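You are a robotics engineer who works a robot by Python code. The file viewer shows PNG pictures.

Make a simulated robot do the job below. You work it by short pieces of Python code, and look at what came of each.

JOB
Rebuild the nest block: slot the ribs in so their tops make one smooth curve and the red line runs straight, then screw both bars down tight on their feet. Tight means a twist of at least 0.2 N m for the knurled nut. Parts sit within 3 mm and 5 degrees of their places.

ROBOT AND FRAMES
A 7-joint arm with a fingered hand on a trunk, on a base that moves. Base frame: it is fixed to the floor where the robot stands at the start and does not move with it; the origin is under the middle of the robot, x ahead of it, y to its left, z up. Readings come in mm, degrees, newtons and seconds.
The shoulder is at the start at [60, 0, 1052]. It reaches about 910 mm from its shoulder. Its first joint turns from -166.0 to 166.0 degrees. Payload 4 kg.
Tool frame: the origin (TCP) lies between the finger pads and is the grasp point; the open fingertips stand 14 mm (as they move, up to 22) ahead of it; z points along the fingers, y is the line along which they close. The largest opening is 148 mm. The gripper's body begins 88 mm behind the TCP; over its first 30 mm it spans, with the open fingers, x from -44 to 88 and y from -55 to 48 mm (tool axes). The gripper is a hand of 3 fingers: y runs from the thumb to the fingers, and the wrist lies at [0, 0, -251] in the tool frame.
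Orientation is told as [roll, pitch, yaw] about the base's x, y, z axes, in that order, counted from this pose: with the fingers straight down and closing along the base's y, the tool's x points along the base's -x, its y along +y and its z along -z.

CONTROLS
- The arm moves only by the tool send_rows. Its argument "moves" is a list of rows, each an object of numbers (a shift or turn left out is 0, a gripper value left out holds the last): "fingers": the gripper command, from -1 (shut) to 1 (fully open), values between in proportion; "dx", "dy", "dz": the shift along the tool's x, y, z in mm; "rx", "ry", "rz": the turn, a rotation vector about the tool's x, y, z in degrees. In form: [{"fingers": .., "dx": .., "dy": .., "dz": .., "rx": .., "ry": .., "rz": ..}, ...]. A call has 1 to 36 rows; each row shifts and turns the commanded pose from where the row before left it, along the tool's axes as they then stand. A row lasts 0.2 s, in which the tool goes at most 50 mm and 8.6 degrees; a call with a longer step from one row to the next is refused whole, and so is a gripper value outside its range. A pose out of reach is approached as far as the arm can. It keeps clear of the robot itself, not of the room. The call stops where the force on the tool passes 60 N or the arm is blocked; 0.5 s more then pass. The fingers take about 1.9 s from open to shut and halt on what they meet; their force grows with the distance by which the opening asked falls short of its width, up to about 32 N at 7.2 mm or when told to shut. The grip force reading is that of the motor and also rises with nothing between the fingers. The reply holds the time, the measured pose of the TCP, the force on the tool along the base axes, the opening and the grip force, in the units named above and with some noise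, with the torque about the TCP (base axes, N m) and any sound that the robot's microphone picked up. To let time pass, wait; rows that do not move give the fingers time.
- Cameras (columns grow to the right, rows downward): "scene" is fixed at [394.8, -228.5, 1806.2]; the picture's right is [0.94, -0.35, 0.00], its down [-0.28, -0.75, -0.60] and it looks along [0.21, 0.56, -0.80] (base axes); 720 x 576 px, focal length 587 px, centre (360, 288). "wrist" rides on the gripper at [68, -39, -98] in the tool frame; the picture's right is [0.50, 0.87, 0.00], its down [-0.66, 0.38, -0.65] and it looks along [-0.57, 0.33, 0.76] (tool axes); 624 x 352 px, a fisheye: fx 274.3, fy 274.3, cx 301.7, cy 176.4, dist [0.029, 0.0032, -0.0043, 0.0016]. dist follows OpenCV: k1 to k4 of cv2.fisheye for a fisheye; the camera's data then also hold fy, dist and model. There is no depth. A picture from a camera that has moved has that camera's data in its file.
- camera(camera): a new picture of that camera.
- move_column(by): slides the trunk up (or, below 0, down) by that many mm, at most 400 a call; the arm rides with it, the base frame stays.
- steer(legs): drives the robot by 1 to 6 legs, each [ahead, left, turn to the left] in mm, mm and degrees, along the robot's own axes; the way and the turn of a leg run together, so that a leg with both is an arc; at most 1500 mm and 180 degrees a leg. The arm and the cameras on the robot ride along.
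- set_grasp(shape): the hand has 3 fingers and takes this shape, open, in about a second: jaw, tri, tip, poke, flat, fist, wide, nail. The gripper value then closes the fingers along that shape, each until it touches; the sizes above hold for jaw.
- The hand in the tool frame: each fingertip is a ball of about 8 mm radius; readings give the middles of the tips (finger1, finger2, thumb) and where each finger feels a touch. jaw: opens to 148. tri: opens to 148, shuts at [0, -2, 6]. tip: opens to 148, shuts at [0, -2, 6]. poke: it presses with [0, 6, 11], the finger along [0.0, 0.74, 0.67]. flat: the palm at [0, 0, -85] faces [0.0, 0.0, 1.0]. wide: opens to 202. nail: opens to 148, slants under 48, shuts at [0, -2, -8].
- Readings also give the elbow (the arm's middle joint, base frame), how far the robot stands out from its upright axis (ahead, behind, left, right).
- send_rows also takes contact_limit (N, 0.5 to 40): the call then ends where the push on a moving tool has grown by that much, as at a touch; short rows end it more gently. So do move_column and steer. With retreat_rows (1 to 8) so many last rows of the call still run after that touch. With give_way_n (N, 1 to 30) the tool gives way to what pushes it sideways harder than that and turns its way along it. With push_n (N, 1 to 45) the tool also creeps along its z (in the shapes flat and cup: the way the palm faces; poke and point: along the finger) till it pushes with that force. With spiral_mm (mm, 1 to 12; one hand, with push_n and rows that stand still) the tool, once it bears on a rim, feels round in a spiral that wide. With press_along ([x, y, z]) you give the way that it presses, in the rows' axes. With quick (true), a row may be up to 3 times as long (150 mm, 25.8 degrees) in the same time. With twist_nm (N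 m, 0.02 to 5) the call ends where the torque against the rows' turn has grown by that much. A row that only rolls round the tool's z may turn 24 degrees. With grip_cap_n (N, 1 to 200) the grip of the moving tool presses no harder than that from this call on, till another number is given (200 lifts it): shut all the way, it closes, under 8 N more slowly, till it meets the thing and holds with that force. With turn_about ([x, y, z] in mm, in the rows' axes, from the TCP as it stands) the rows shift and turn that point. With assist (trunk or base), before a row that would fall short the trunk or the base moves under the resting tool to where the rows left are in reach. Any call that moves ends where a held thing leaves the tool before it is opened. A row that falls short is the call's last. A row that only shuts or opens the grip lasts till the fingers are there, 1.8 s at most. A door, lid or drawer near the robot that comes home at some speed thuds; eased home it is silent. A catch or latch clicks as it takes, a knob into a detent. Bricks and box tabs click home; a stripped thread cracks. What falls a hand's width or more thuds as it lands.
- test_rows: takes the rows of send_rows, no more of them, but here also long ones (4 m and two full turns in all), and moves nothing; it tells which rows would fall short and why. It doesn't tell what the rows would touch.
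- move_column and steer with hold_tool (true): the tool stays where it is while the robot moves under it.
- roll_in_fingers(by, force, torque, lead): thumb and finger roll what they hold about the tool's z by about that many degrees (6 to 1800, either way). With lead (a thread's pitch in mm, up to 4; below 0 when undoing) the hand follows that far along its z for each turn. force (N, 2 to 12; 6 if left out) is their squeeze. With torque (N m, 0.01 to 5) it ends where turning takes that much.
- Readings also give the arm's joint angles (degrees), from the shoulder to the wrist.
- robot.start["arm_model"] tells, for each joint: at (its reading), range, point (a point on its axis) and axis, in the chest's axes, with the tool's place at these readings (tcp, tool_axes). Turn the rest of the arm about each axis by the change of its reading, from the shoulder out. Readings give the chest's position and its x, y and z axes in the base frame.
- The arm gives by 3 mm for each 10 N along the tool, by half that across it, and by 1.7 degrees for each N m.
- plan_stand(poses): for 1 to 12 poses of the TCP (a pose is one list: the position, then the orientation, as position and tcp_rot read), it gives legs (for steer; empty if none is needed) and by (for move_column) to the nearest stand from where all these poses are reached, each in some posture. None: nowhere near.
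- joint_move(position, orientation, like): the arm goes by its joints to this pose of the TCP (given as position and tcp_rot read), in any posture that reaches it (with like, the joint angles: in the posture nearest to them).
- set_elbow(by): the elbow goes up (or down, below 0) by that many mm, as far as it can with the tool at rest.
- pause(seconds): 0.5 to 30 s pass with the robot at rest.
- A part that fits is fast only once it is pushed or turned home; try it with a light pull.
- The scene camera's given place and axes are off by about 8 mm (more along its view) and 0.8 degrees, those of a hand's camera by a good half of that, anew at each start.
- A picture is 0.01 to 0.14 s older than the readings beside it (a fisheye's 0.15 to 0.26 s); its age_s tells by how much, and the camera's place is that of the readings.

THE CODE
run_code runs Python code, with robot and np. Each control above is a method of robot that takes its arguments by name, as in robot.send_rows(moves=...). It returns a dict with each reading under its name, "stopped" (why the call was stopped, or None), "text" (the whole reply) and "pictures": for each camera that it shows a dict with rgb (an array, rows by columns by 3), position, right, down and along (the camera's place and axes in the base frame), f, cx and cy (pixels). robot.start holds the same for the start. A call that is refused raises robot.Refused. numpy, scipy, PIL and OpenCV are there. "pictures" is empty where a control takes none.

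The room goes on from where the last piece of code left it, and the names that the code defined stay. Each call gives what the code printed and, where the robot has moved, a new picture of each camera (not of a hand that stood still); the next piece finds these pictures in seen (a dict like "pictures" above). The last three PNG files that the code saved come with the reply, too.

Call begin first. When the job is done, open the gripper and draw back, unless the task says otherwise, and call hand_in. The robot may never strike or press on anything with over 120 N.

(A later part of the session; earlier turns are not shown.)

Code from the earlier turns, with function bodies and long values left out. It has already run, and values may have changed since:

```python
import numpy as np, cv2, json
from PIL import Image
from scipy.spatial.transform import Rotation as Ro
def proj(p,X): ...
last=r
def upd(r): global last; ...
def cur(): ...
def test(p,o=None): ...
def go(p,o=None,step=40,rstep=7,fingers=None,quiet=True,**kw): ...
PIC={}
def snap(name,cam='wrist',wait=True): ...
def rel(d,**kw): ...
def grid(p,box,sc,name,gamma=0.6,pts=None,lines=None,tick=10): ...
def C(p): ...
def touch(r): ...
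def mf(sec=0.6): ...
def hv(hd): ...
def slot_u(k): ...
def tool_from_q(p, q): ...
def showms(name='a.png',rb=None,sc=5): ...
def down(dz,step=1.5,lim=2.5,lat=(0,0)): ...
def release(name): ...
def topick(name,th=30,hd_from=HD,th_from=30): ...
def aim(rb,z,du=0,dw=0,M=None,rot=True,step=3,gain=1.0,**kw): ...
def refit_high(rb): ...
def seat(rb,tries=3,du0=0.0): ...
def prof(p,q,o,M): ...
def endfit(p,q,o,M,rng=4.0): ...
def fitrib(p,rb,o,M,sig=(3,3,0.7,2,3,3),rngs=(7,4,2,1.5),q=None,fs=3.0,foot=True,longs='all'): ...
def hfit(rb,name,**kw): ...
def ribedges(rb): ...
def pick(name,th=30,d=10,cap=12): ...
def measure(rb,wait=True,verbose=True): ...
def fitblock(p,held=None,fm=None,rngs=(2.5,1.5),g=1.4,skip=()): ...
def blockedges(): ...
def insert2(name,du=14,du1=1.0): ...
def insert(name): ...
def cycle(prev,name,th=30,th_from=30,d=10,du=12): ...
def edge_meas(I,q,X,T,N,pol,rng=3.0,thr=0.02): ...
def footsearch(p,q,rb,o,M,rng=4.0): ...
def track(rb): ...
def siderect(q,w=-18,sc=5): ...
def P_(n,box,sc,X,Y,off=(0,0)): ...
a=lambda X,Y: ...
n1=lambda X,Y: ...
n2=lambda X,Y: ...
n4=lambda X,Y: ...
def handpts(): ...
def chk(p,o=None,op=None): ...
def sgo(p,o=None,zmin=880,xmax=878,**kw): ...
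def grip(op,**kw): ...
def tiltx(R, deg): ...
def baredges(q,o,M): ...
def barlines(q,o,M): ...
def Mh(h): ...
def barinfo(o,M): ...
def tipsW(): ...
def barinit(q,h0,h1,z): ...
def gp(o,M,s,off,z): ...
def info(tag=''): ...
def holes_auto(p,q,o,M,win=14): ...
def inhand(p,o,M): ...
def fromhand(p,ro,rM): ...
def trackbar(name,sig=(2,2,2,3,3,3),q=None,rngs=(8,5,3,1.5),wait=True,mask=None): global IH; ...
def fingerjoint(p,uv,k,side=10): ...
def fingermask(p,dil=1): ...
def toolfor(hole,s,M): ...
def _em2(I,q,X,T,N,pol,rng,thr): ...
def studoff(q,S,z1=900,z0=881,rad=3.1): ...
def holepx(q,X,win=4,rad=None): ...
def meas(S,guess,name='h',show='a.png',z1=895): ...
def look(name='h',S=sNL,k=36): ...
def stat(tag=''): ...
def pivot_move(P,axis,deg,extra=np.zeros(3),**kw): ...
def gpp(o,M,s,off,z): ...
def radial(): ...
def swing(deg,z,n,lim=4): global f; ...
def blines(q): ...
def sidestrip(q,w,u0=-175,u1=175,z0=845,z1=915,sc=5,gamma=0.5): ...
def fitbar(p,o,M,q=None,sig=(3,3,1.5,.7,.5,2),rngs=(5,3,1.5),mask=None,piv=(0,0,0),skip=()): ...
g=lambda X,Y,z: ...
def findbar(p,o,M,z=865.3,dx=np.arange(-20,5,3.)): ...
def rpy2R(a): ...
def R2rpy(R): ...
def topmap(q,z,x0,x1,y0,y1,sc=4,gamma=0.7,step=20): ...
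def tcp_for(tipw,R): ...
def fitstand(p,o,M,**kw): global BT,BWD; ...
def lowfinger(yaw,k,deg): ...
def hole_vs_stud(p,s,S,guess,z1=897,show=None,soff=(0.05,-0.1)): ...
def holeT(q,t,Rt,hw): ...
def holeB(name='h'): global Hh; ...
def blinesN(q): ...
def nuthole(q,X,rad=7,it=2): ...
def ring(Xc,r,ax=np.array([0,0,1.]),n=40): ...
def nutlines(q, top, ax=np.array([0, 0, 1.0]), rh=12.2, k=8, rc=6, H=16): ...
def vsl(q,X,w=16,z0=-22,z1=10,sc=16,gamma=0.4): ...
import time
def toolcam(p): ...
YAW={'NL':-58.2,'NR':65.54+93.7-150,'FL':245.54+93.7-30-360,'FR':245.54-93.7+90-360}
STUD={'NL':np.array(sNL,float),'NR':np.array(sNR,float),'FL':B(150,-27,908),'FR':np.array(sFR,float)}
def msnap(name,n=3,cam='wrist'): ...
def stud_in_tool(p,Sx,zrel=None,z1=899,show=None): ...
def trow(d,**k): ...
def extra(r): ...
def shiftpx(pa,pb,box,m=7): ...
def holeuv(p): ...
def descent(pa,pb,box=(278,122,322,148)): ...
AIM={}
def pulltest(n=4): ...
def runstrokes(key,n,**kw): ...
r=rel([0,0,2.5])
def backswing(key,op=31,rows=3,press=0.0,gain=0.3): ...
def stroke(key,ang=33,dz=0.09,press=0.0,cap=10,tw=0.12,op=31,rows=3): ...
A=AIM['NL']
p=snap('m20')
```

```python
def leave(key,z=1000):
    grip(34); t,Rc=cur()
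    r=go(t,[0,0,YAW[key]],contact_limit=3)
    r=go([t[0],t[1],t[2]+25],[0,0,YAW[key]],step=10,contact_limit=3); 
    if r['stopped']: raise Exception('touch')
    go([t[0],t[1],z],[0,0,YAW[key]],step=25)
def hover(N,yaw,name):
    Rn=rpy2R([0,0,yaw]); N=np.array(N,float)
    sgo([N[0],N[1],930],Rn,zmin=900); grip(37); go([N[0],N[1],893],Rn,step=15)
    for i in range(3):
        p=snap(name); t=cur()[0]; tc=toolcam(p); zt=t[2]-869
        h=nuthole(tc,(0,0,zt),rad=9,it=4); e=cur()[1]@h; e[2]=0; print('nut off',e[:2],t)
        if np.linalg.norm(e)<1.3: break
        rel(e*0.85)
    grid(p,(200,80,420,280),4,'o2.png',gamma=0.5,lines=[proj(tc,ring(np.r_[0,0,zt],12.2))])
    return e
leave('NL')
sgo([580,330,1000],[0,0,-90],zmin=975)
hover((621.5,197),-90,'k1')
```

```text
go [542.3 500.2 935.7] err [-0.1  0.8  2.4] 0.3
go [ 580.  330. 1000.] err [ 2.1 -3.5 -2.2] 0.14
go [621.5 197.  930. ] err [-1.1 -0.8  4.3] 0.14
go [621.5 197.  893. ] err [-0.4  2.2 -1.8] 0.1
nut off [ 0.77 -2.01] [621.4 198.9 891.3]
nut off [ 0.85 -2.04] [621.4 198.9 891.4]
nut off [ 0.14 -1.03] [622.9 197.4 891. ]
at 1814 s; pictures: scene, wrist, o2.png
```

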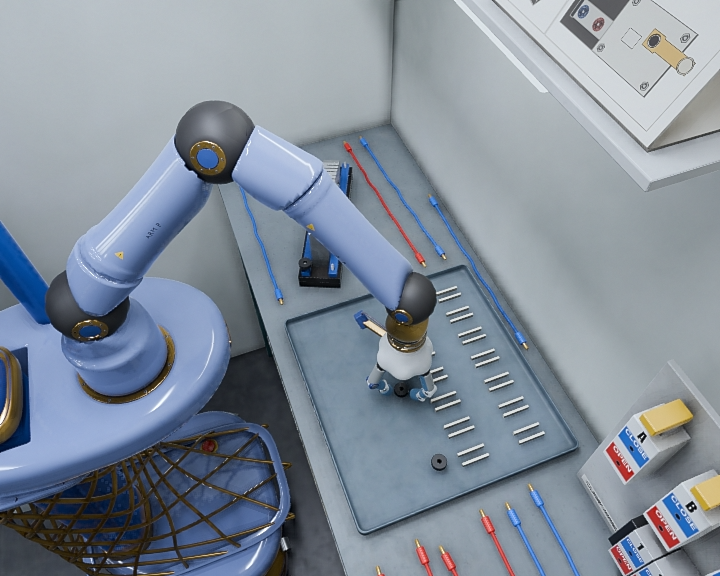

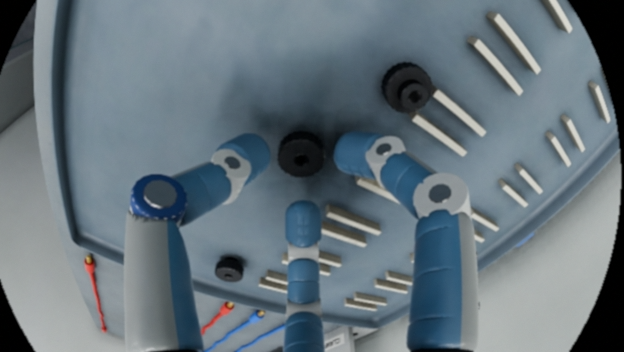

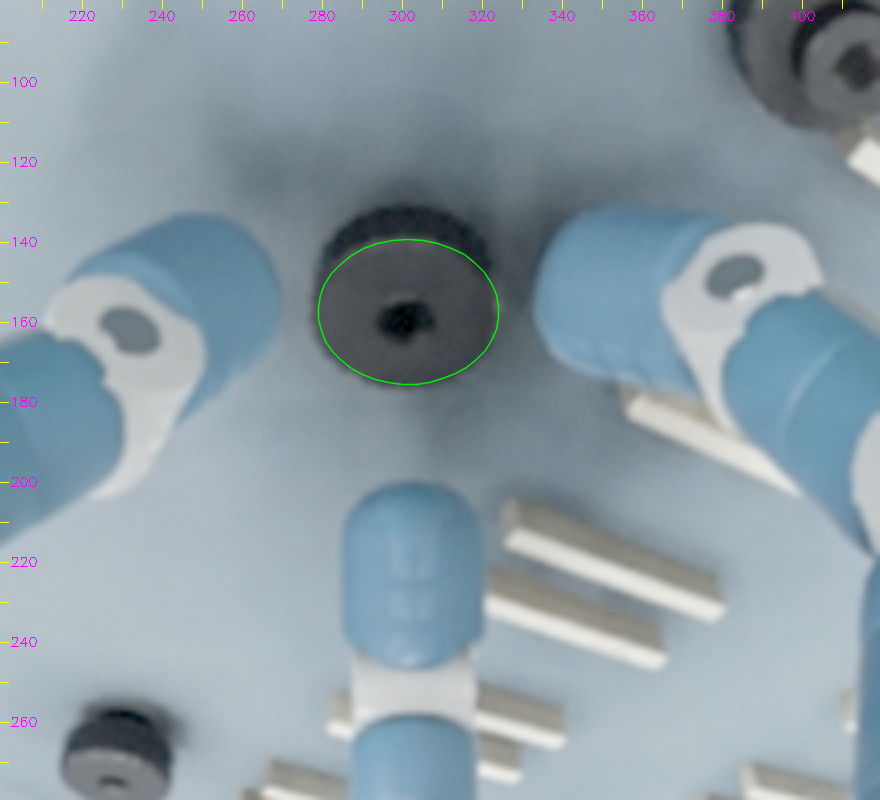

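```python
def picknut(name):
    r=upd(robot.send_rows(moves=[dict(dz=4)]*4,contact_limit=2))
    if r['stopped']: print('early touch',r['position'],touch(r)); return False
    r=upd(robot.send_rows(moves=[dict(dz=1.5)]*7,contact_limit=2)); print(r['stopped'] is not None,r['position'],r['force'],touch(r))
    f=mf(0.6); rel([0,0,1.8+0.35*max(f[2],0)])
    upd(robot.send_rows(moves=[dict(fingers=-1)],grip_cap_n=10)); info('held'); pa=snap(name+'a',wait=False)
    r=upd(robot.send_rows(moves=[dict(dz=-5)]*4)); upd(robot.send_rows(moves=[dict(fingers=-1)],grip_cap_n=18)); go(cur()[0]+[0,0,30]); info('lift')
    pb=snap(name+'b',wait=False); print([nuthole(toolcam(p),(0,0,0)) for p in(pa,pb)])
    Image.fromarray(np.hstack([grid(p,(262,135,342,225),8,None,gamma=0.45) for p in(pa,pb)])).save('o1.png'); return True
picknut('k2')
```

```text
True [623.1, 197.4, 869.7] [0.3, 0.3, 0.1] ['touch: [[20.4, 13.1, 14.8], -, -]']
held op 21.4 gf 9.9 [[14.7, 8.6, 4.5], [-16.8, 9.1, 5.4], [-0.5, -18.1, 5.9]] ['mean force: [-0.32, 0.37, 0.0]', 'touch: [[10.3, 5.3, 4.8], [-12.1, 5.5, 4.8], [0.4, -11.8, 6.4]]'] tq [0.02, 0.02, -0.02] [622.0, 197.4, 870.7]
go [621.8 197.5 921.3] err [ 0.2  0.8 -2.5] 0.14
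lift op 21.7 gf 17.4 [[14.3, 7.6, 6.3], [-16.6, 9.3, 5.7], [0.2, -17.8, 4.9]] ['mean force: [0.09, -0.11, -0.24]', 'touch: [[9.5, 6.0, 6.0], [-12.3, 7.3, 5.8], [0.4, -12.0, 5.4]]'] tq [0.04, 0.0, 0.04] [621.8, 198.3, 918.6]
[array([-1.6 ,  0.19,  0.  ]), array([-1.05,  0.55,  0.  ])]
at 1824 s; pictures: scene, wrist, o1.png
```

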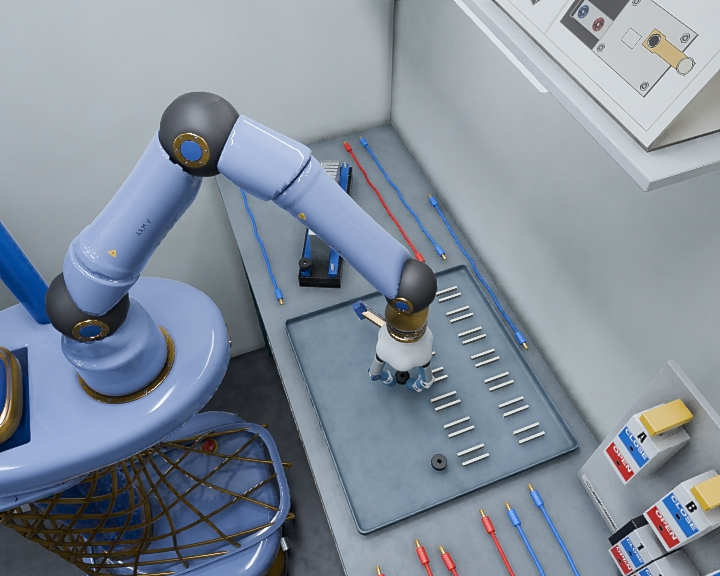

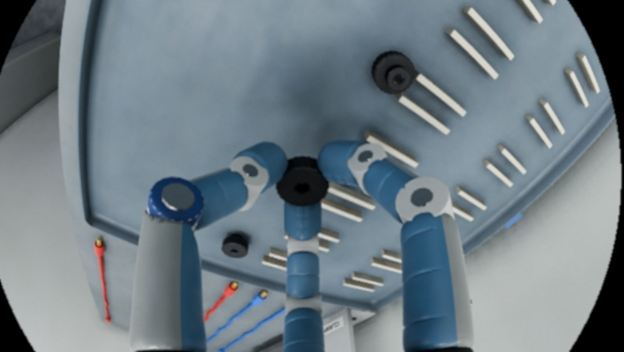

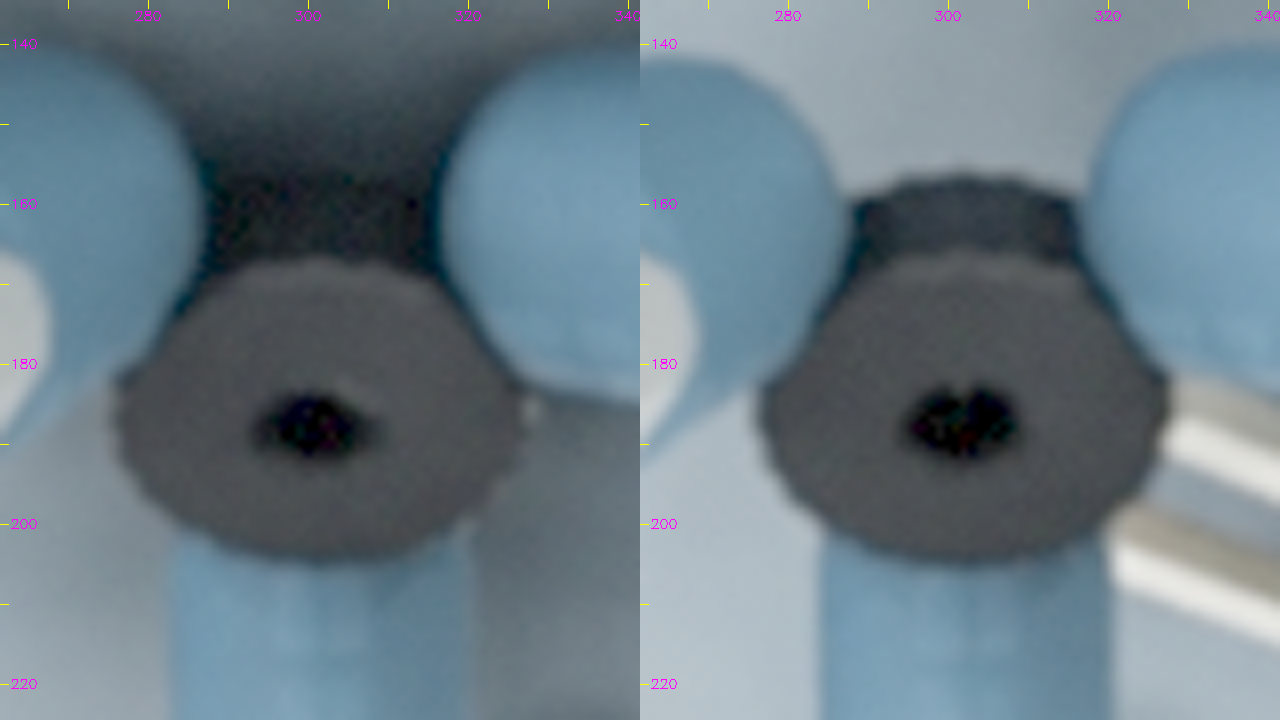

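```python
key='FL'; S_=STUD[key]; Rs=rpy2R([0,0,YAW[key]])
sgo([590,400,1012],Rs,zmin=890)
print(test([S_[0],S_[1],1005],Rs))
r=upd(robot.steer(legs=[[0,58,0]])); print(r['stopped'],r['position'],[l for l in r['text'].split('\n') if l.startswith('robot x')])
print(test([S_[0],S_[1],1005],Rs))
sgo([S_[0],S_[1],1005],Rs,zmin=982); print(last['joint angles'])
p=snap('m0'); q=C(p)
grid(p,(150,20,450,260),4,'o2.png',gamma=0.6,pts=proj(q,np.array([STUD['FL'],STUD['FR']])))
```

```text
go [ 590.  400. 1012.] err [-1.1 -0.3  2.9] 0.39
every row is in reach
fingertips at the last pose, as now bent (base frame): [[664.0, 791.0, 999.0], [685.0, 767.0, 1000.0], [654.0, 763.0, 1000.0]]
None [589.4, 455.2, 1014.6] ['robot x, y, heading: [132.7, 436.9, -0.0]']
every row is in reach
fingertips at the last pose, as now bent (base frame): [[663.0, 792.0, 999.0], [683.0, 769.0, 1000.0], [653.0, 765.0, 1000.0]]
go [ 666.05  774.17 1005.  ] err [-0.95  1.03  2.3 ] 0.28
[-41.9, 45.3, -11.2, 63.6, 8.4, 71.7, -8.3]
at 1830 s; pictures: scene, wrist, o2.png
```

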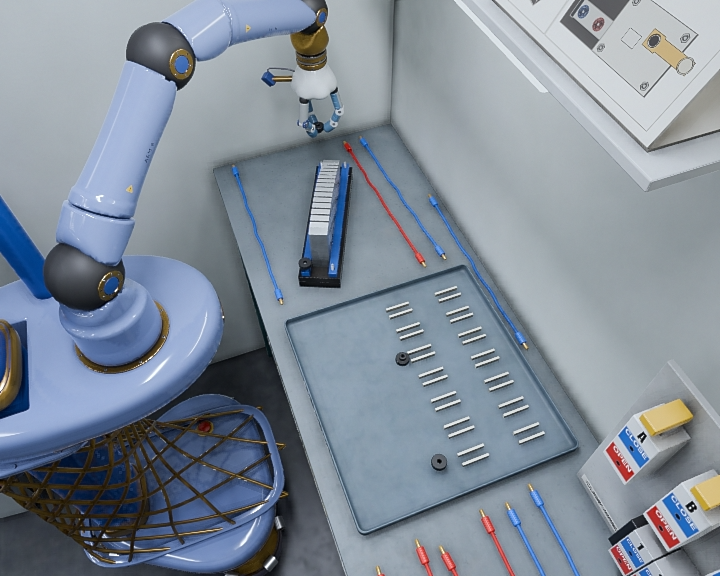

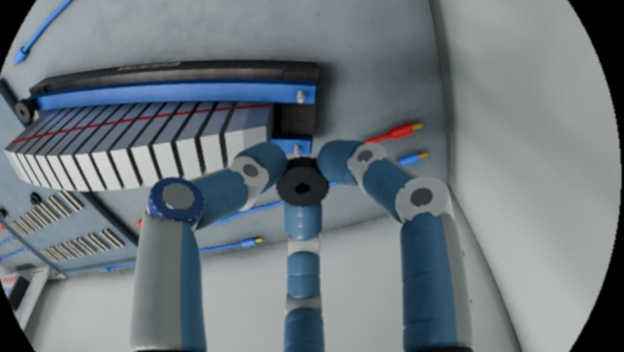

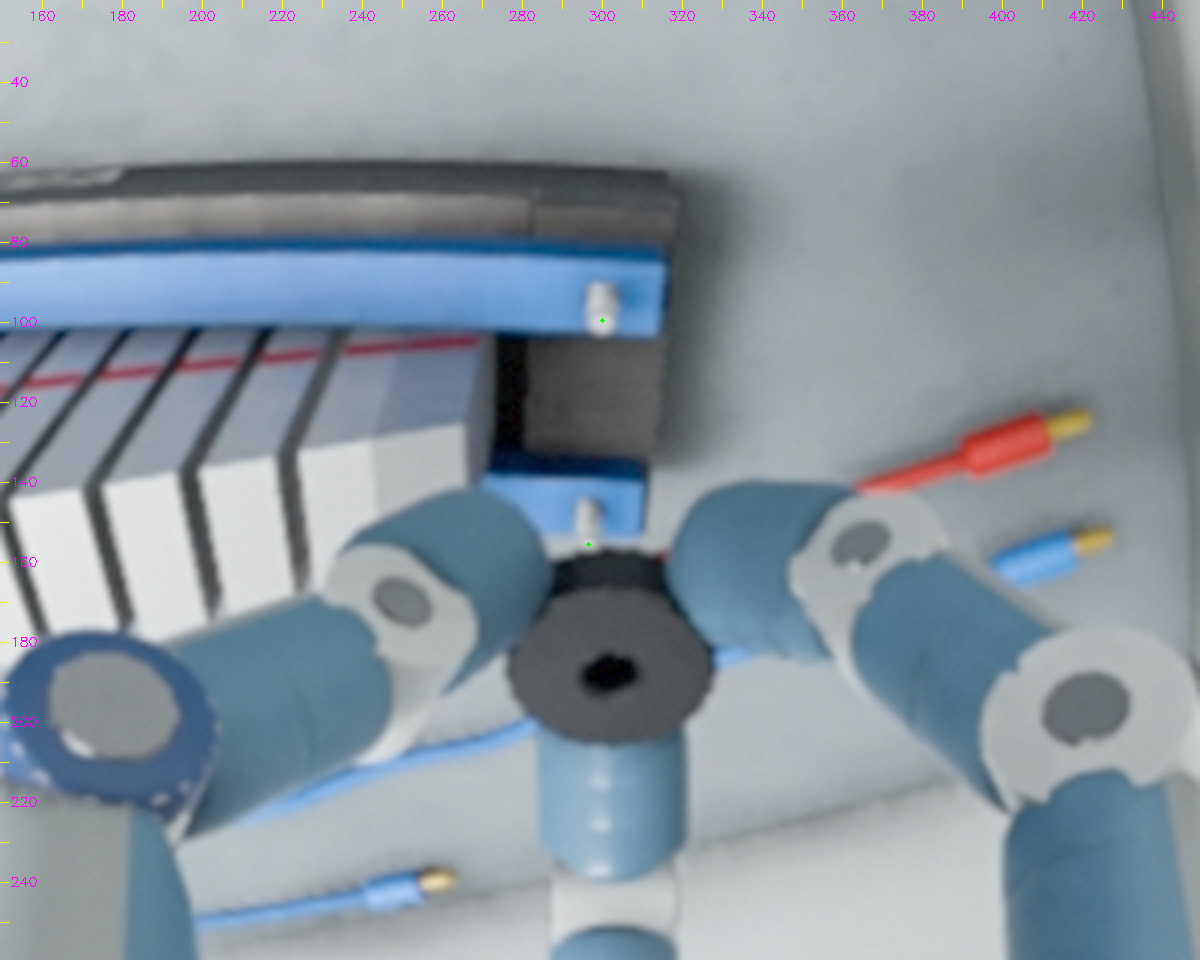

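```python
def align(key,bias=0.8):
    S_=STUD[key]; Rs=rpy2R([0,0,YAW[key]]); vd=hv(YAW[key]+30)[:2] if len(hv(0))>=2 else None
    r=go([S_[0],S_[1],960],Rs,step=12,contact_limit=3)
    if r['stopped']: return False
    r=go([S_[0],S_[1],931],Rs,step=8,contact_limit=3)
    if r['stopped']: return False
    for i in range(4):
        p=snap('al'); e,d,sc=stud_in_tool(p,S_,z1=901,show='o1.png'); e=e[:2]+bias*vd; print('stud off',e,last['position'],round(sc,2))
        if np.linalg.norm(e)<0.9: break
        rel([e[0]*0.7,e[1]*0.7,0])
    return True
def seat():
    r=upd(robot.send_rows(moves=[dict(dz=1.2)]*12,contact_limit=1.5)); print(r['stopped'] is not None,r['position'],r['force'])
    r=upd(robot.send_rows(moves=[{}]*3,push_n=6,spiral_mm=2.5)); print(r['position'],r['tcp_rot'],extra(r)); f=stat('spiral')
    p=snap('se'); print(nuthole(toolcam(p),(0,0,0))); grid(p,(200,80,420,280),4,'o2.png',gamma=0.5)
print(hv(0))
if align('FL'): seat()
```

```text
[1. 0. 0.]
go [666.05 774.17 960.  ] err [ 1.25  0.93 -2.1 ] 0.45
stud off [1.66 0.91] [665.6, 773.1, 930.8] 2.49
stud off [ 0.82 -0.2 ] [668.2, 774.5, 931.2] 2.64
True [666.5, 774.2, 923.1] [0.2, -0.7, 0.6]
[665.3, 773.9, 912.4] [0.1, 0.1, -50.6] ['the tool went since the first touch: [-0.5, -0.6, -0.5]']
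spiral F [1.93 2.93 3.67] tq [0.07, 0.01, -0.02] [665.3, 773.9, 912.4] gf 18.0
[-1.83  1.91  0.  ]
at 1857 s; pictures: scene, wrist, o1.png, o2.png
```

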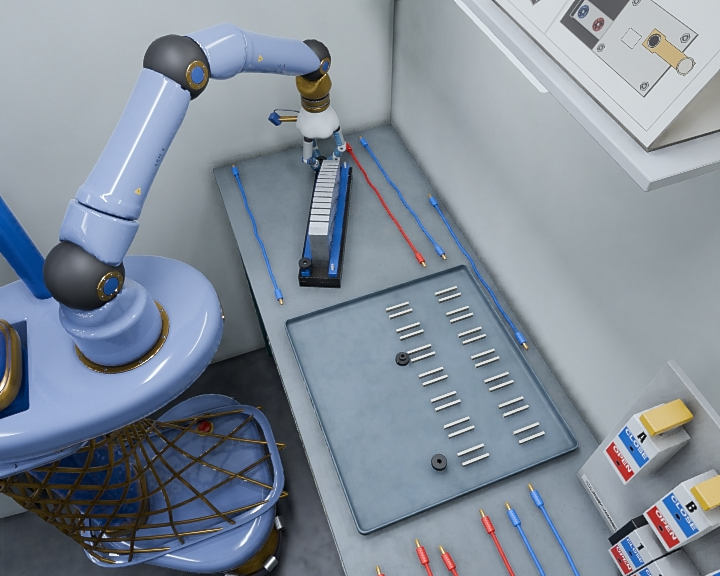

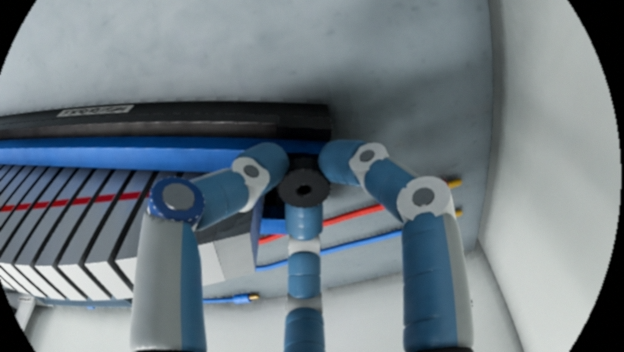

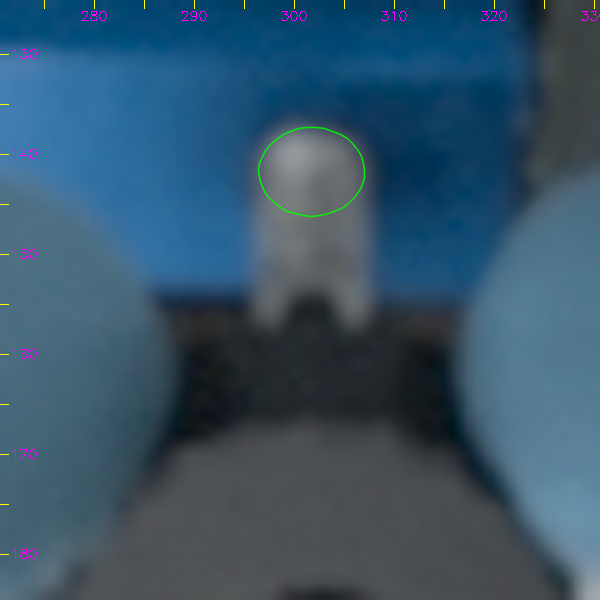

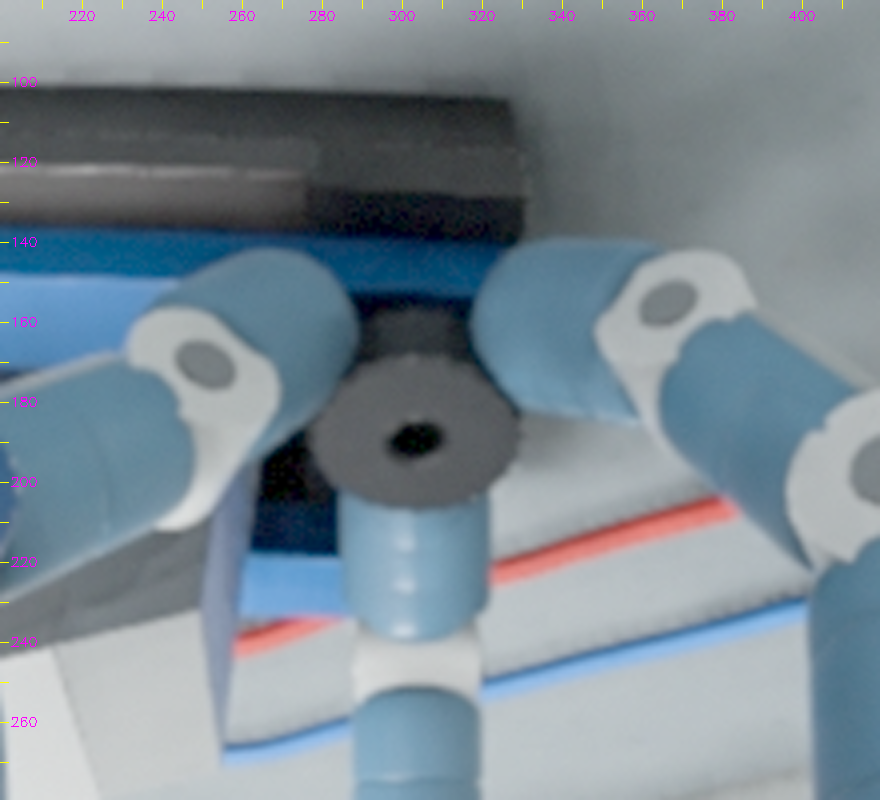

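```python
def begin_strokes(key,ang=33):
    f=mf(0.6); rel(np.clip(f*0.35,-1.5,1.5)); grip(31); info('open')
    t,Rc=cur(); y=R2rpy(Rc)[2]; dy=((YAW[key]+ang/2-y+180)%360)-180
    r=upd(robot.send_rows(moves=[dict(rz=-dy/4)]*4,contact_limit=2)); print(r['stopped'],r['position'],r['tcp_rot'],touch(r))
    p=snap('ref'+key); h=nuthole(toolcam(p),(-1,1,0)); print('hole',h)
    return p
begin_strokes('FL')
AIM['FL']=dict(p=np.array([666.3,774.6,912.6]),R=rpy2R([0,0,YAW['FL']+16.5]),turn=0.,zmin=911.5)
r1=upd(robot.send_rows(moves=[dict(fingers=-1)],grip_cap_n=10))
r=upd(robot.send_rows(moves=[dict(rz=5.5)]*6+[{}]*2,push_n=2)); print(r['position'],r['tcp_rot'],r['torque'],touch(r),extra(r)); AIM['FL']['turn']+=33
f=mf(0.6); rel([0,0,0.4*f[2]]); print(backswing('FL'))
o=runstrokes('FL',4,press=0.4)
p=snap('m21'); print(descent(PIC['refFL'],p,box=(285,120,335,148)))
Image.fromarray(np.hstack([grid(PIC[n],(232,115,372,265),5,None,gamma=0.5) for n in('refFL','m21')])).save('o1.png')
```

```text
open op 30.6 gf 0.1 [[19.3, 11.3, 5.2], [-20.2, 10.4, 5.6], [-0.2, -24.6, 6.2]] ['mean force: [0.05, -0.09, 0.02]'] tq [-0.02, 0.01, 0.0] [664.8, 772.6, 911.6]
None [665.0, 772.7, 911.2] [-0.1, 0.0, -34.3] []
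hole [-3.72  2.78  0.  ]
[664.6, 774.3, 905.7] [-0.2, 0.0, -67.1] [0.0, 0.02, 0.03] ['mean force: [-1.21, 1.51, 0.1]', 'touch: [[11.3, 6.6, 2.8], [-11.6, 7.0, 1.2], [-1.6, -10.6, 0.3]]'] []
([661.4, 777.6, 909.9], [0.0, 0.4, -34.4], ['touch: [-, [-16.5, 8.2, 3.0], [-4.3, -26.0, 14.2]]'], [])
0 32.4 op 9.6 F [-9.7, 5.7, 0.4] tq 0.04 [661.5, 777.0, 903.2]  (['touch: [-, [-16.4, 9.3, 3.1], [-4.5, -25.8, 14.6]]'], []) 
1 32.4 op 11.0 F [-8.3, 7.1, -1.4] tq 0.03 [662.0, 777.2, 903.7]  (['touch: [-, -, [-0.6, -25.6, 14.7]]'], []) 
2 33.1 op 20.4 F [-1.4, -1.7, -0.4] tq 0.04 [666.6, 772.6, 907.3]   
3 32.9 op 20.8 F [-0.9, -0.5, 0.3] tq 0.05 [667.4, 773.1, 907.1]  (['touch: [-, -, [0.6, -24.3, 15.7]]'], []) 
turned 164 wall 64
(-1.09, array([ 0.32, -0.67]), array([2.52, 0.75]), 0.97)
at 1894 s; pictures: scene, wrist, o1.png
```

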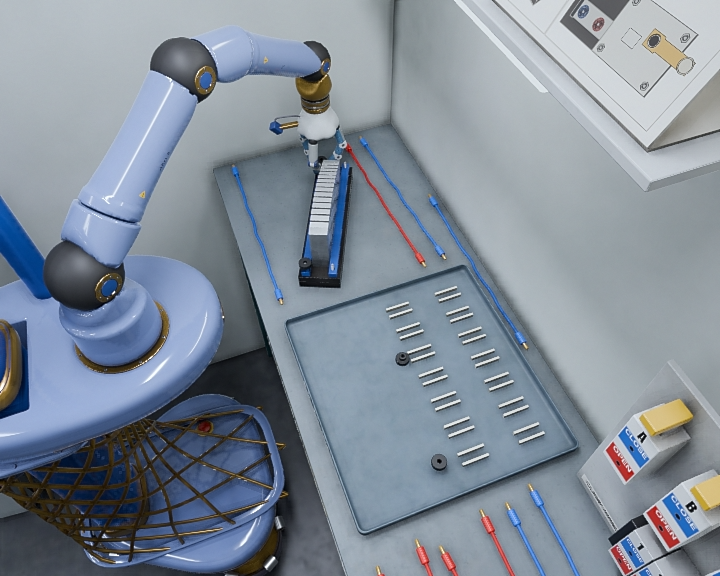

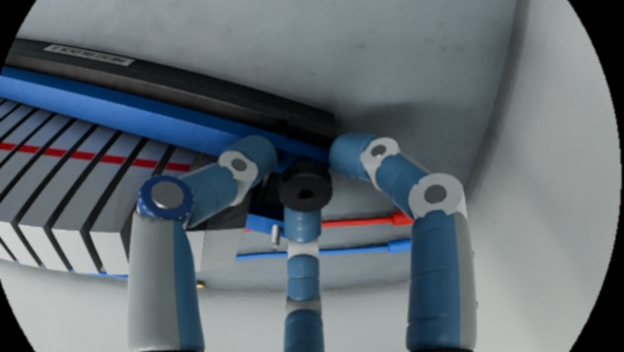

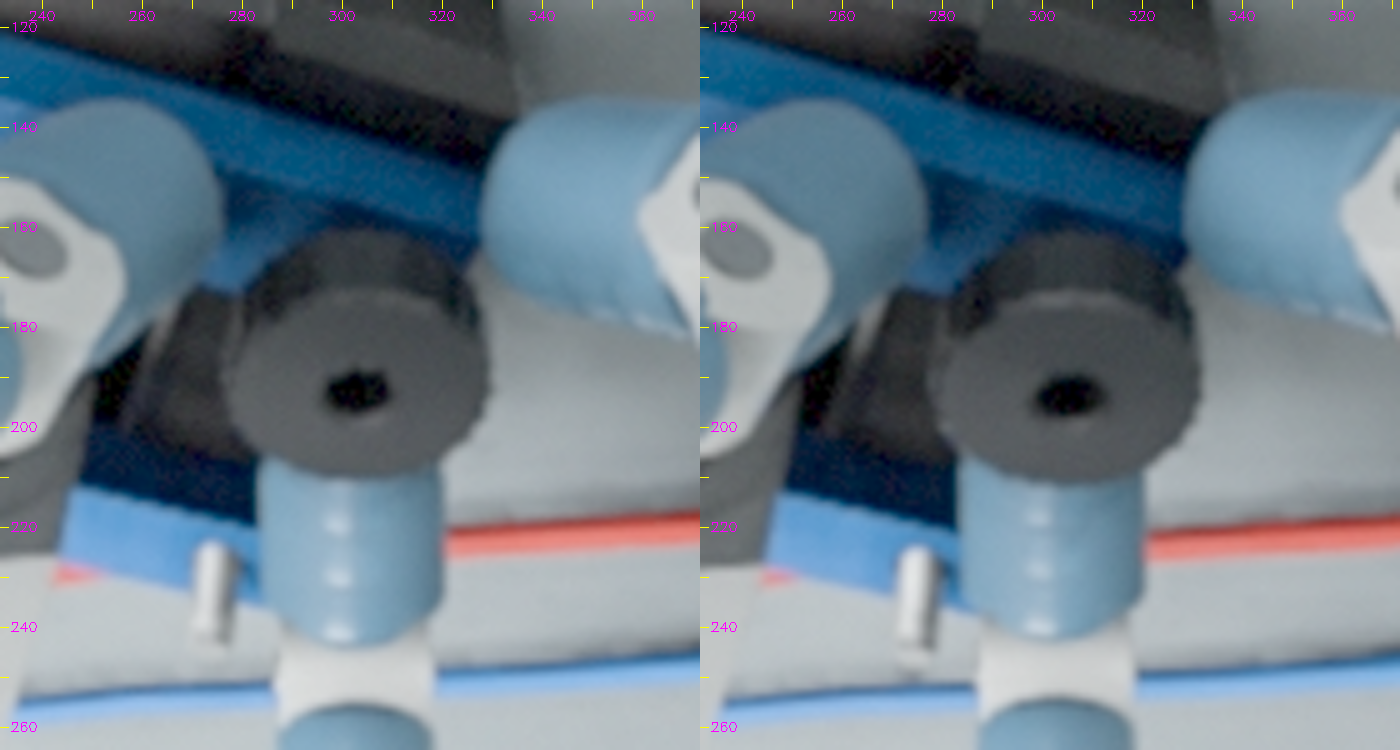

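```python
info('now')
s=snap('s2','scene',wait=False)
for box in((296,270,345,292),(326,225,350,262),(314,158,352,200)):
    print(shiftpx(PIC['s0'] if box[1]>200 else seen['scene'],s,box,m=4))
r=rel([0.5,0,4]); info('up')
p=snap('m22'); print(nuthole(toolcam(p),(-1,1,0)))
upd(robot.send_rows(moves=[dict(fingers=-1)],grip_cap_n=8)); info('closed')
p=snap('m23'); print(nuthole(toolcam(p),(-1,1,0)))
Image.fromarray(np.hstack([grid(PIC[n],(232,115,372,265),5,None,gamma=0.5) for n in('m22','m23')])).save('o1.png')
```

```text
now op 29.0 gf 0.1 [[20.5, 12.5, 5.6], [-20.1, 11.4, 6.4], [0.2, -23.4, 6.2]] ['mean force: [-0.14, -0.14, 0.55]', 'touch: [-, -, [0.9, -25.3, 15.0]]'] tq [-0.02, 0.0, -0.02] [664.5, 771.4, 909.3]
(array([0.02, 0.03]), np.float32(0.9596024))
(array([ 0.25, -0.16]), np.float32(0.32336158))
(array([ 0., -0.]), np.float32(0.9991768))
up op 31.1 gf 0.0 [[20.5, 12.5, 5.6], [-20.1, 11.4, 6.4], [0.0, -23.3, 5.1]] ['mean force: [-0.29, -0.11, 0.34]'] tq [0.01, 0.01, 0.01] [666.8, 772.7, 913.7]
[-0.41  1.39  0.  ]
closed op 19.7 gf 5.7 [[16.2, 8.9, 6.3], [-16.1, 9.0, 5.8], [-0.1, -17.9, 5.9]] ['mean force: [0.62, 0.26, -0.09]', 'touch: [[10.9, 6.3, 6.3], [-11.0, 6.3, 5.9], [0.2, -11.0, 5.6]]'] tq [0.02, 0.01, -0.03] [667.3, 773.1, 913.5]
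[-0.29  0.98  0.  ]
at 1899 s; pictures: scene, wrist, o1.png
```

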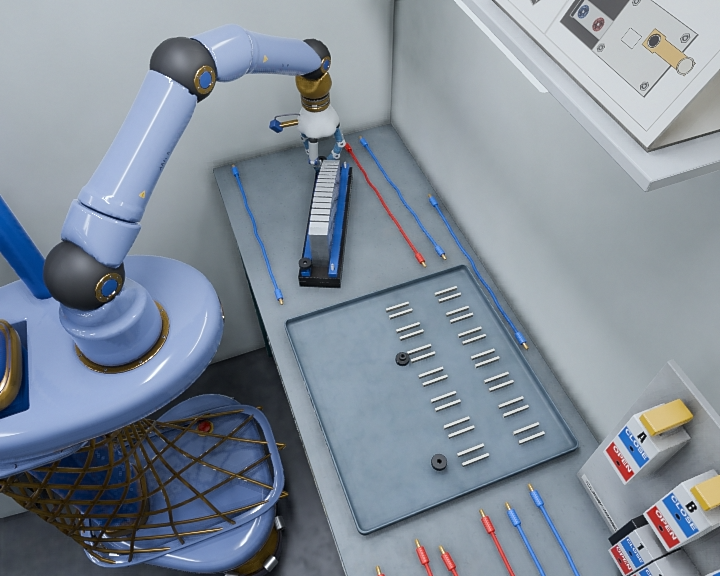

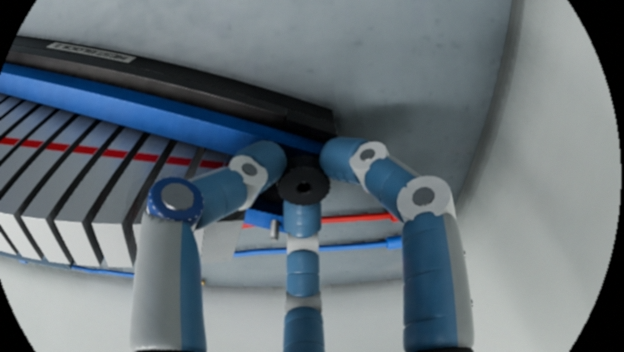

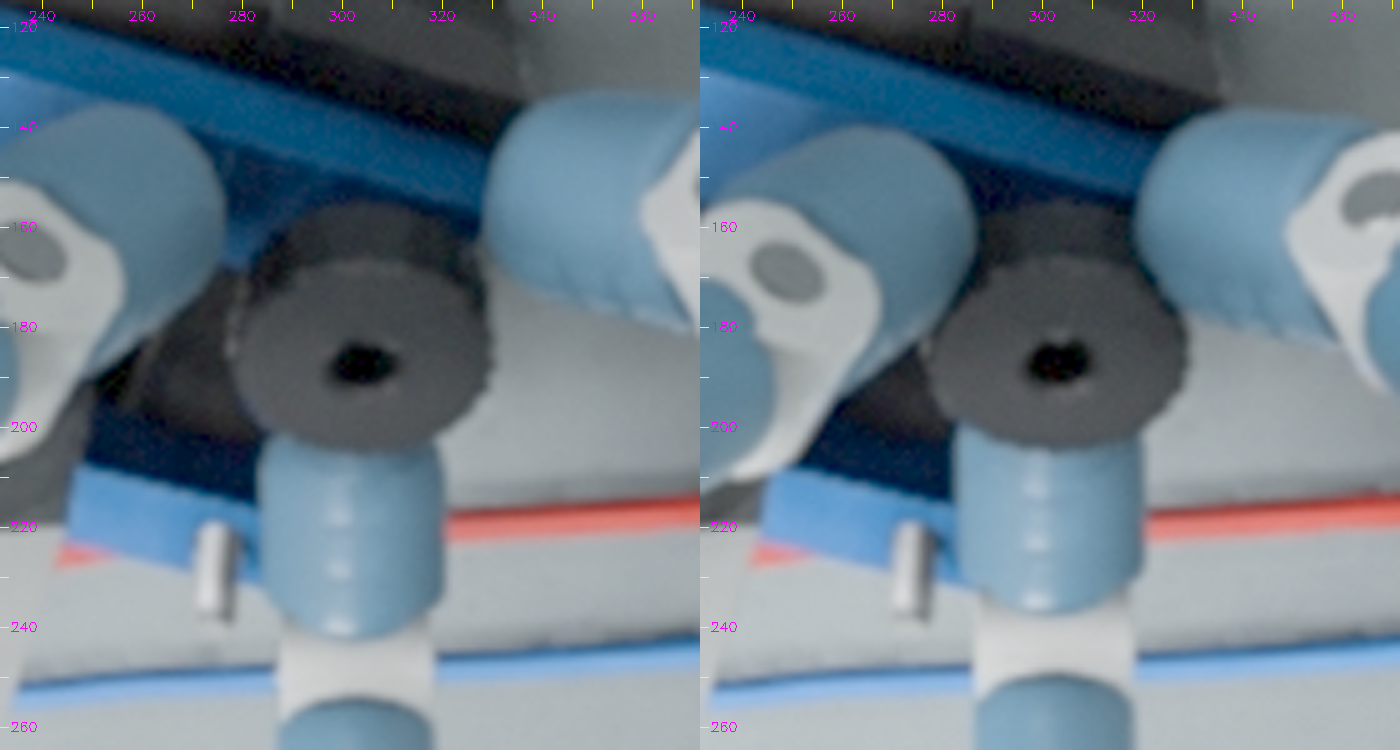

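```python
f=pulltest()
A=AIM['FL']; A['p']=np.array([667.0,773.1,913.4]); A['zmin']=912.0
grip(31); info('open')
p=snap('refFL'); print(nuthole(toolcam(p),(-1,1,0)))
```

```text
pull [(0.04, 913.4), (-0.64, 912.9), (-3.6, 913.5)] [667.8, 774.1, 913.3] [0.2, -1.8, 0.0]
open op 31.0 gf 0.0 [[20.1, 11.2, 5.6], [-20.8, 12.2, 5.8], [0.2, -23.1, 4.2]] ['mean force: [-0.01, 0.09, 0.0]'] tq [0.0, -0.01, 0.03] [666.3, 775.3, 914.1]
[-0.66 -0.26  0.  ]
at 1906 s; pictures: scene, wrist
```

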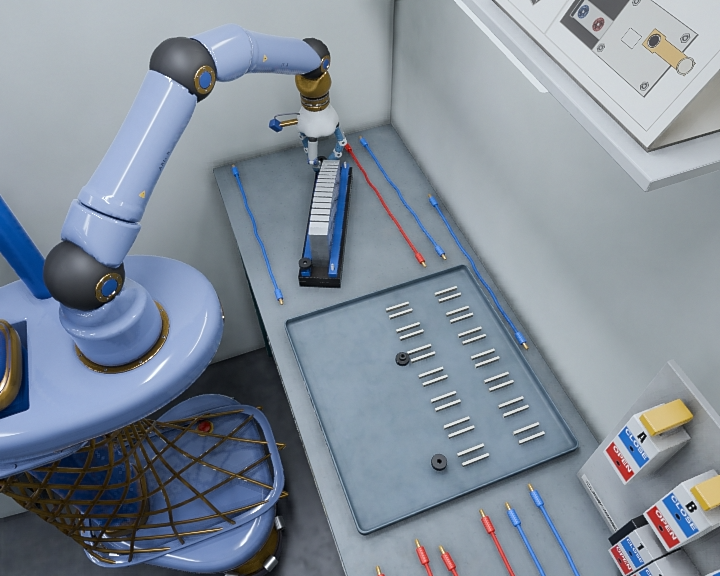

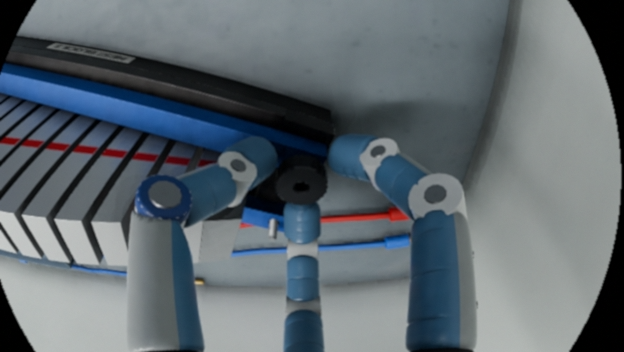

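```python
def runstrokes(key,n,**kw):
    w0=time.time(); log=[]
    for i in range(n):
        o=stroke(key,**kw); b=o.get('back')
        print(i,o.get('d'),'op',o.get('op'),'F',o.get('F'),'tq',o.get('tq'),o.get('pos'),o.get('ex') or '',b[2:] if b and any(b[2:]) else '',o['stop'] or '')
        if o['stop'] or o['op']<17 or np.linalg.norm(o['F'])>6 or (b and b[2]): print('guard'); break
    print('turned',round(AIM[key]['turn']),'wall',round(time.time()-w0)); return o
o=runstrokes('FL',13)
p=snap('m24'); print(descent(PIC['refFL'],p,box=(285,120,330,146)))
Image.fromarray(np.hstack([grid(PIC[n],(232,115,372,265),5,None,gamma=0.5) for n in('refFL','m24')])).save('o1.png')
```

```text
0 33.1 op 20.7 F [0.8, -0.2, 0.1] tq 0.01 [667.6, 773.9, 913.1]   
1 33.1 op 21.9 F [-1.9, 2.7, -1.0] tq 0.03 [666.7, 773.0, 914.0]   
2 33.1 op 23.2 F [1.3, 2.4, 0.0] tq 0.05 [665.4, 773.1, 914.6]   
3 33.1 op 20.6 F [-1.0, -1.1, 0.5] tq 0.04 [667.3, 772.6, 914.6]   
4 33.0 op 19.4 F [-0.3, -0.2, -1.3] tq 0.02 [666.0, 774.1, 912.4]   
5 33.0 op 20.8 F [-0.7, -0.7, 0.2] tq 0.04 [667.8, 773.2, 913.2]   
6 33.0 op 20.1 F [0.4, 0.7, 0.1] tq 0.04 [666.9, 773.4, 912.7]   
7 33.2 op 21.0 F [-1.9, -3.7, 0.3] tq 0.02 [667.4, 773.2, 912.2]   
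8 33.3 op 20.0 F [-1.3, -0.9, -0.1] tq 0.02 [667.5, 773.1, 912.5]   
9 33.0 op 20.7 F [-1.8, -1.0, -3.5] tq 0.01 [667.8, 772.9, 912.7]   
10 33.0 op 22.5 F [-0.3, -0.3, 0.9] tq 0.0 [667.3, 773.3, 912.7]   
11 33.1 op 19.9 F [0.0, 0.2, 0.3] tq 0.03 [665.7, 772.9, 913.4]   
12 32.9 op 20.7 F [-1.2, -1.0, -2.0] tq 0.07 [667.1, 773.1, 912.1]   
turned 594 wall 118
(-0.48, array([0.76, 1.05]), array([3.01, 1.81]), 0.97)
at 1966 s; pictures: scene, wrist, o1.png
```

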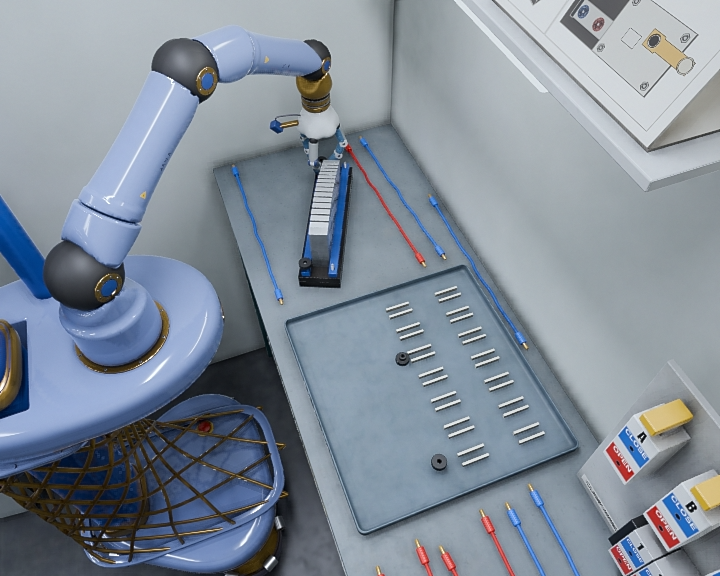

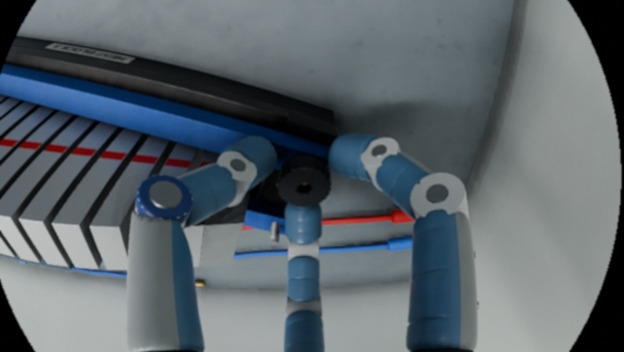

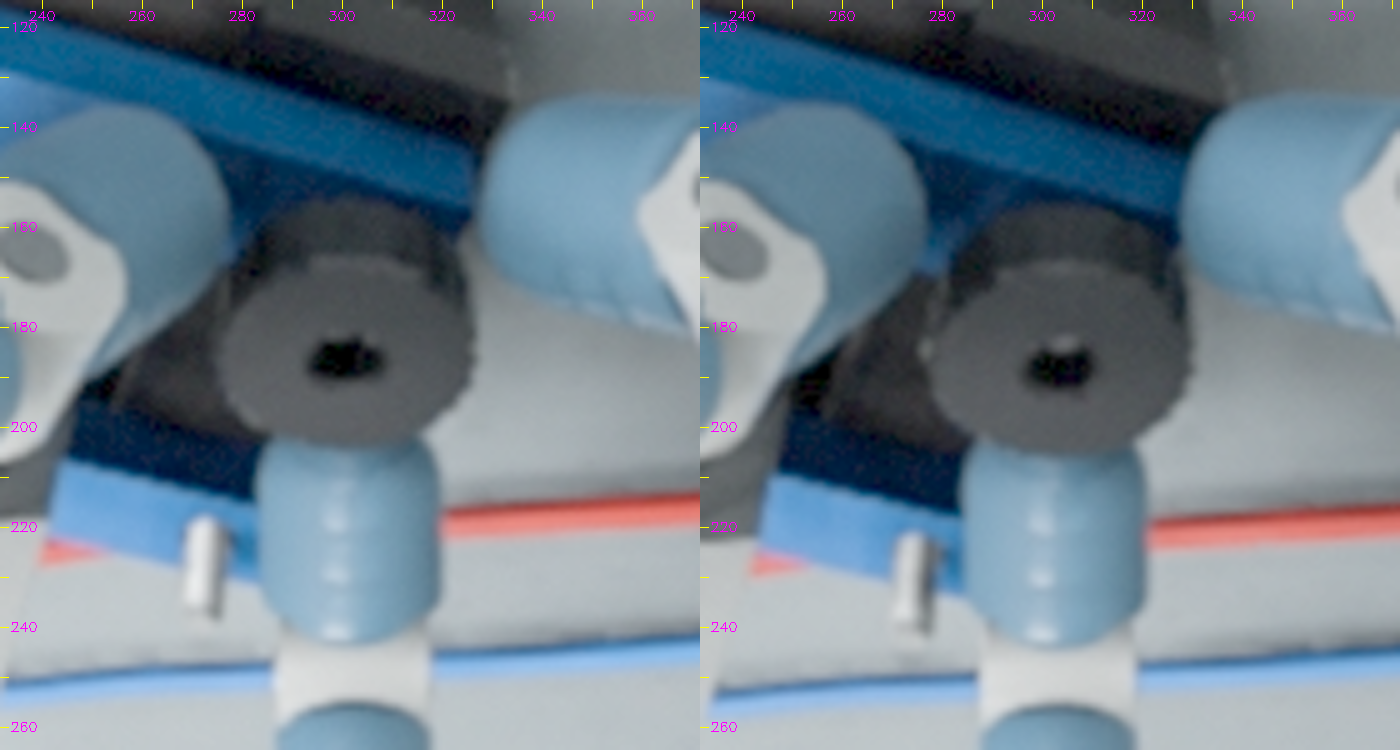

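```python
o=runstrokes('FL',13)
p=snap('m25'); print(descent(PIC['refFL'],p,box=(250,205,281,242)))
Image.fromarray(np.hstack([grid(PIC[n],(232,115,372,265),5,None,gamma=0.5) for n in('m20','m25')])).save('o1.png')
```

```text
0 33.1 op 22.1 F [-2.2, 1.7, -1.0] tq 0.05 [666.6, 773.3, 912.1]   
1 33.0 op 20.5 F [0.3, 0.0, 0.3] tq -0.03 [667.8, 773.8, 911.8]   
2 33.0 op 23.4 F [-0.1, -1.5, 0.1] tq 0.03 [666.8, 773.5, 911.3]   
3 32.8 op 22.3 F [-1.0, 1.2, 0.5] tq 0.03 [667.6, 772.2, 912.2]   
4 33.0 op 22.8 F [-0.3, 0.9, -1.8] tq 0.02 [666.6, 773.5, 912.1]   
5 33.0 op 20.5 F [-0.9, -0.1, -0.1] tq 0.02 [666.3, 771.9, 912.6]   
6 32.9 op 22.0 F [1.3, -1.2, -0.2] tq 0.05 [667.9, 773.5, 911.2]   
7 33.1 op 21.0 F [0.2, 1.5, -0.2] tq 0.0 [667.7, 773.2, 913.6]   
8 33.1 op 22.7 F [-0.6, 1.4, -0.3] tq 0.03 [665.8, 773.5, 911.7]   
9 33.1 op 23.1 F [0.9, 3.3, -0.2] tq 0.03 [667.7, 774.2, 911.5]   
10 33.1 op 20.5 F [-2.1, -0.5, 0.3] tq 0.05 [665.8, 772.4, 911.7]   
11 33.3 op 21.4 F [-0.9, 0.1, -0.1] tq 0.01 [667.0, 773.3, 911.6]   
12 33.1 op 20.6 F [0.1, 0.1, 0.2] tq 0.01 [666.9, 773.7, 912.5]   
turned 1023 wall 128
(1.77, array([2.88, 1.11]), array([ 4.91, -1.18]), 0.99)
at 2024 s; pictures: scene, wrist, o1.png
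```

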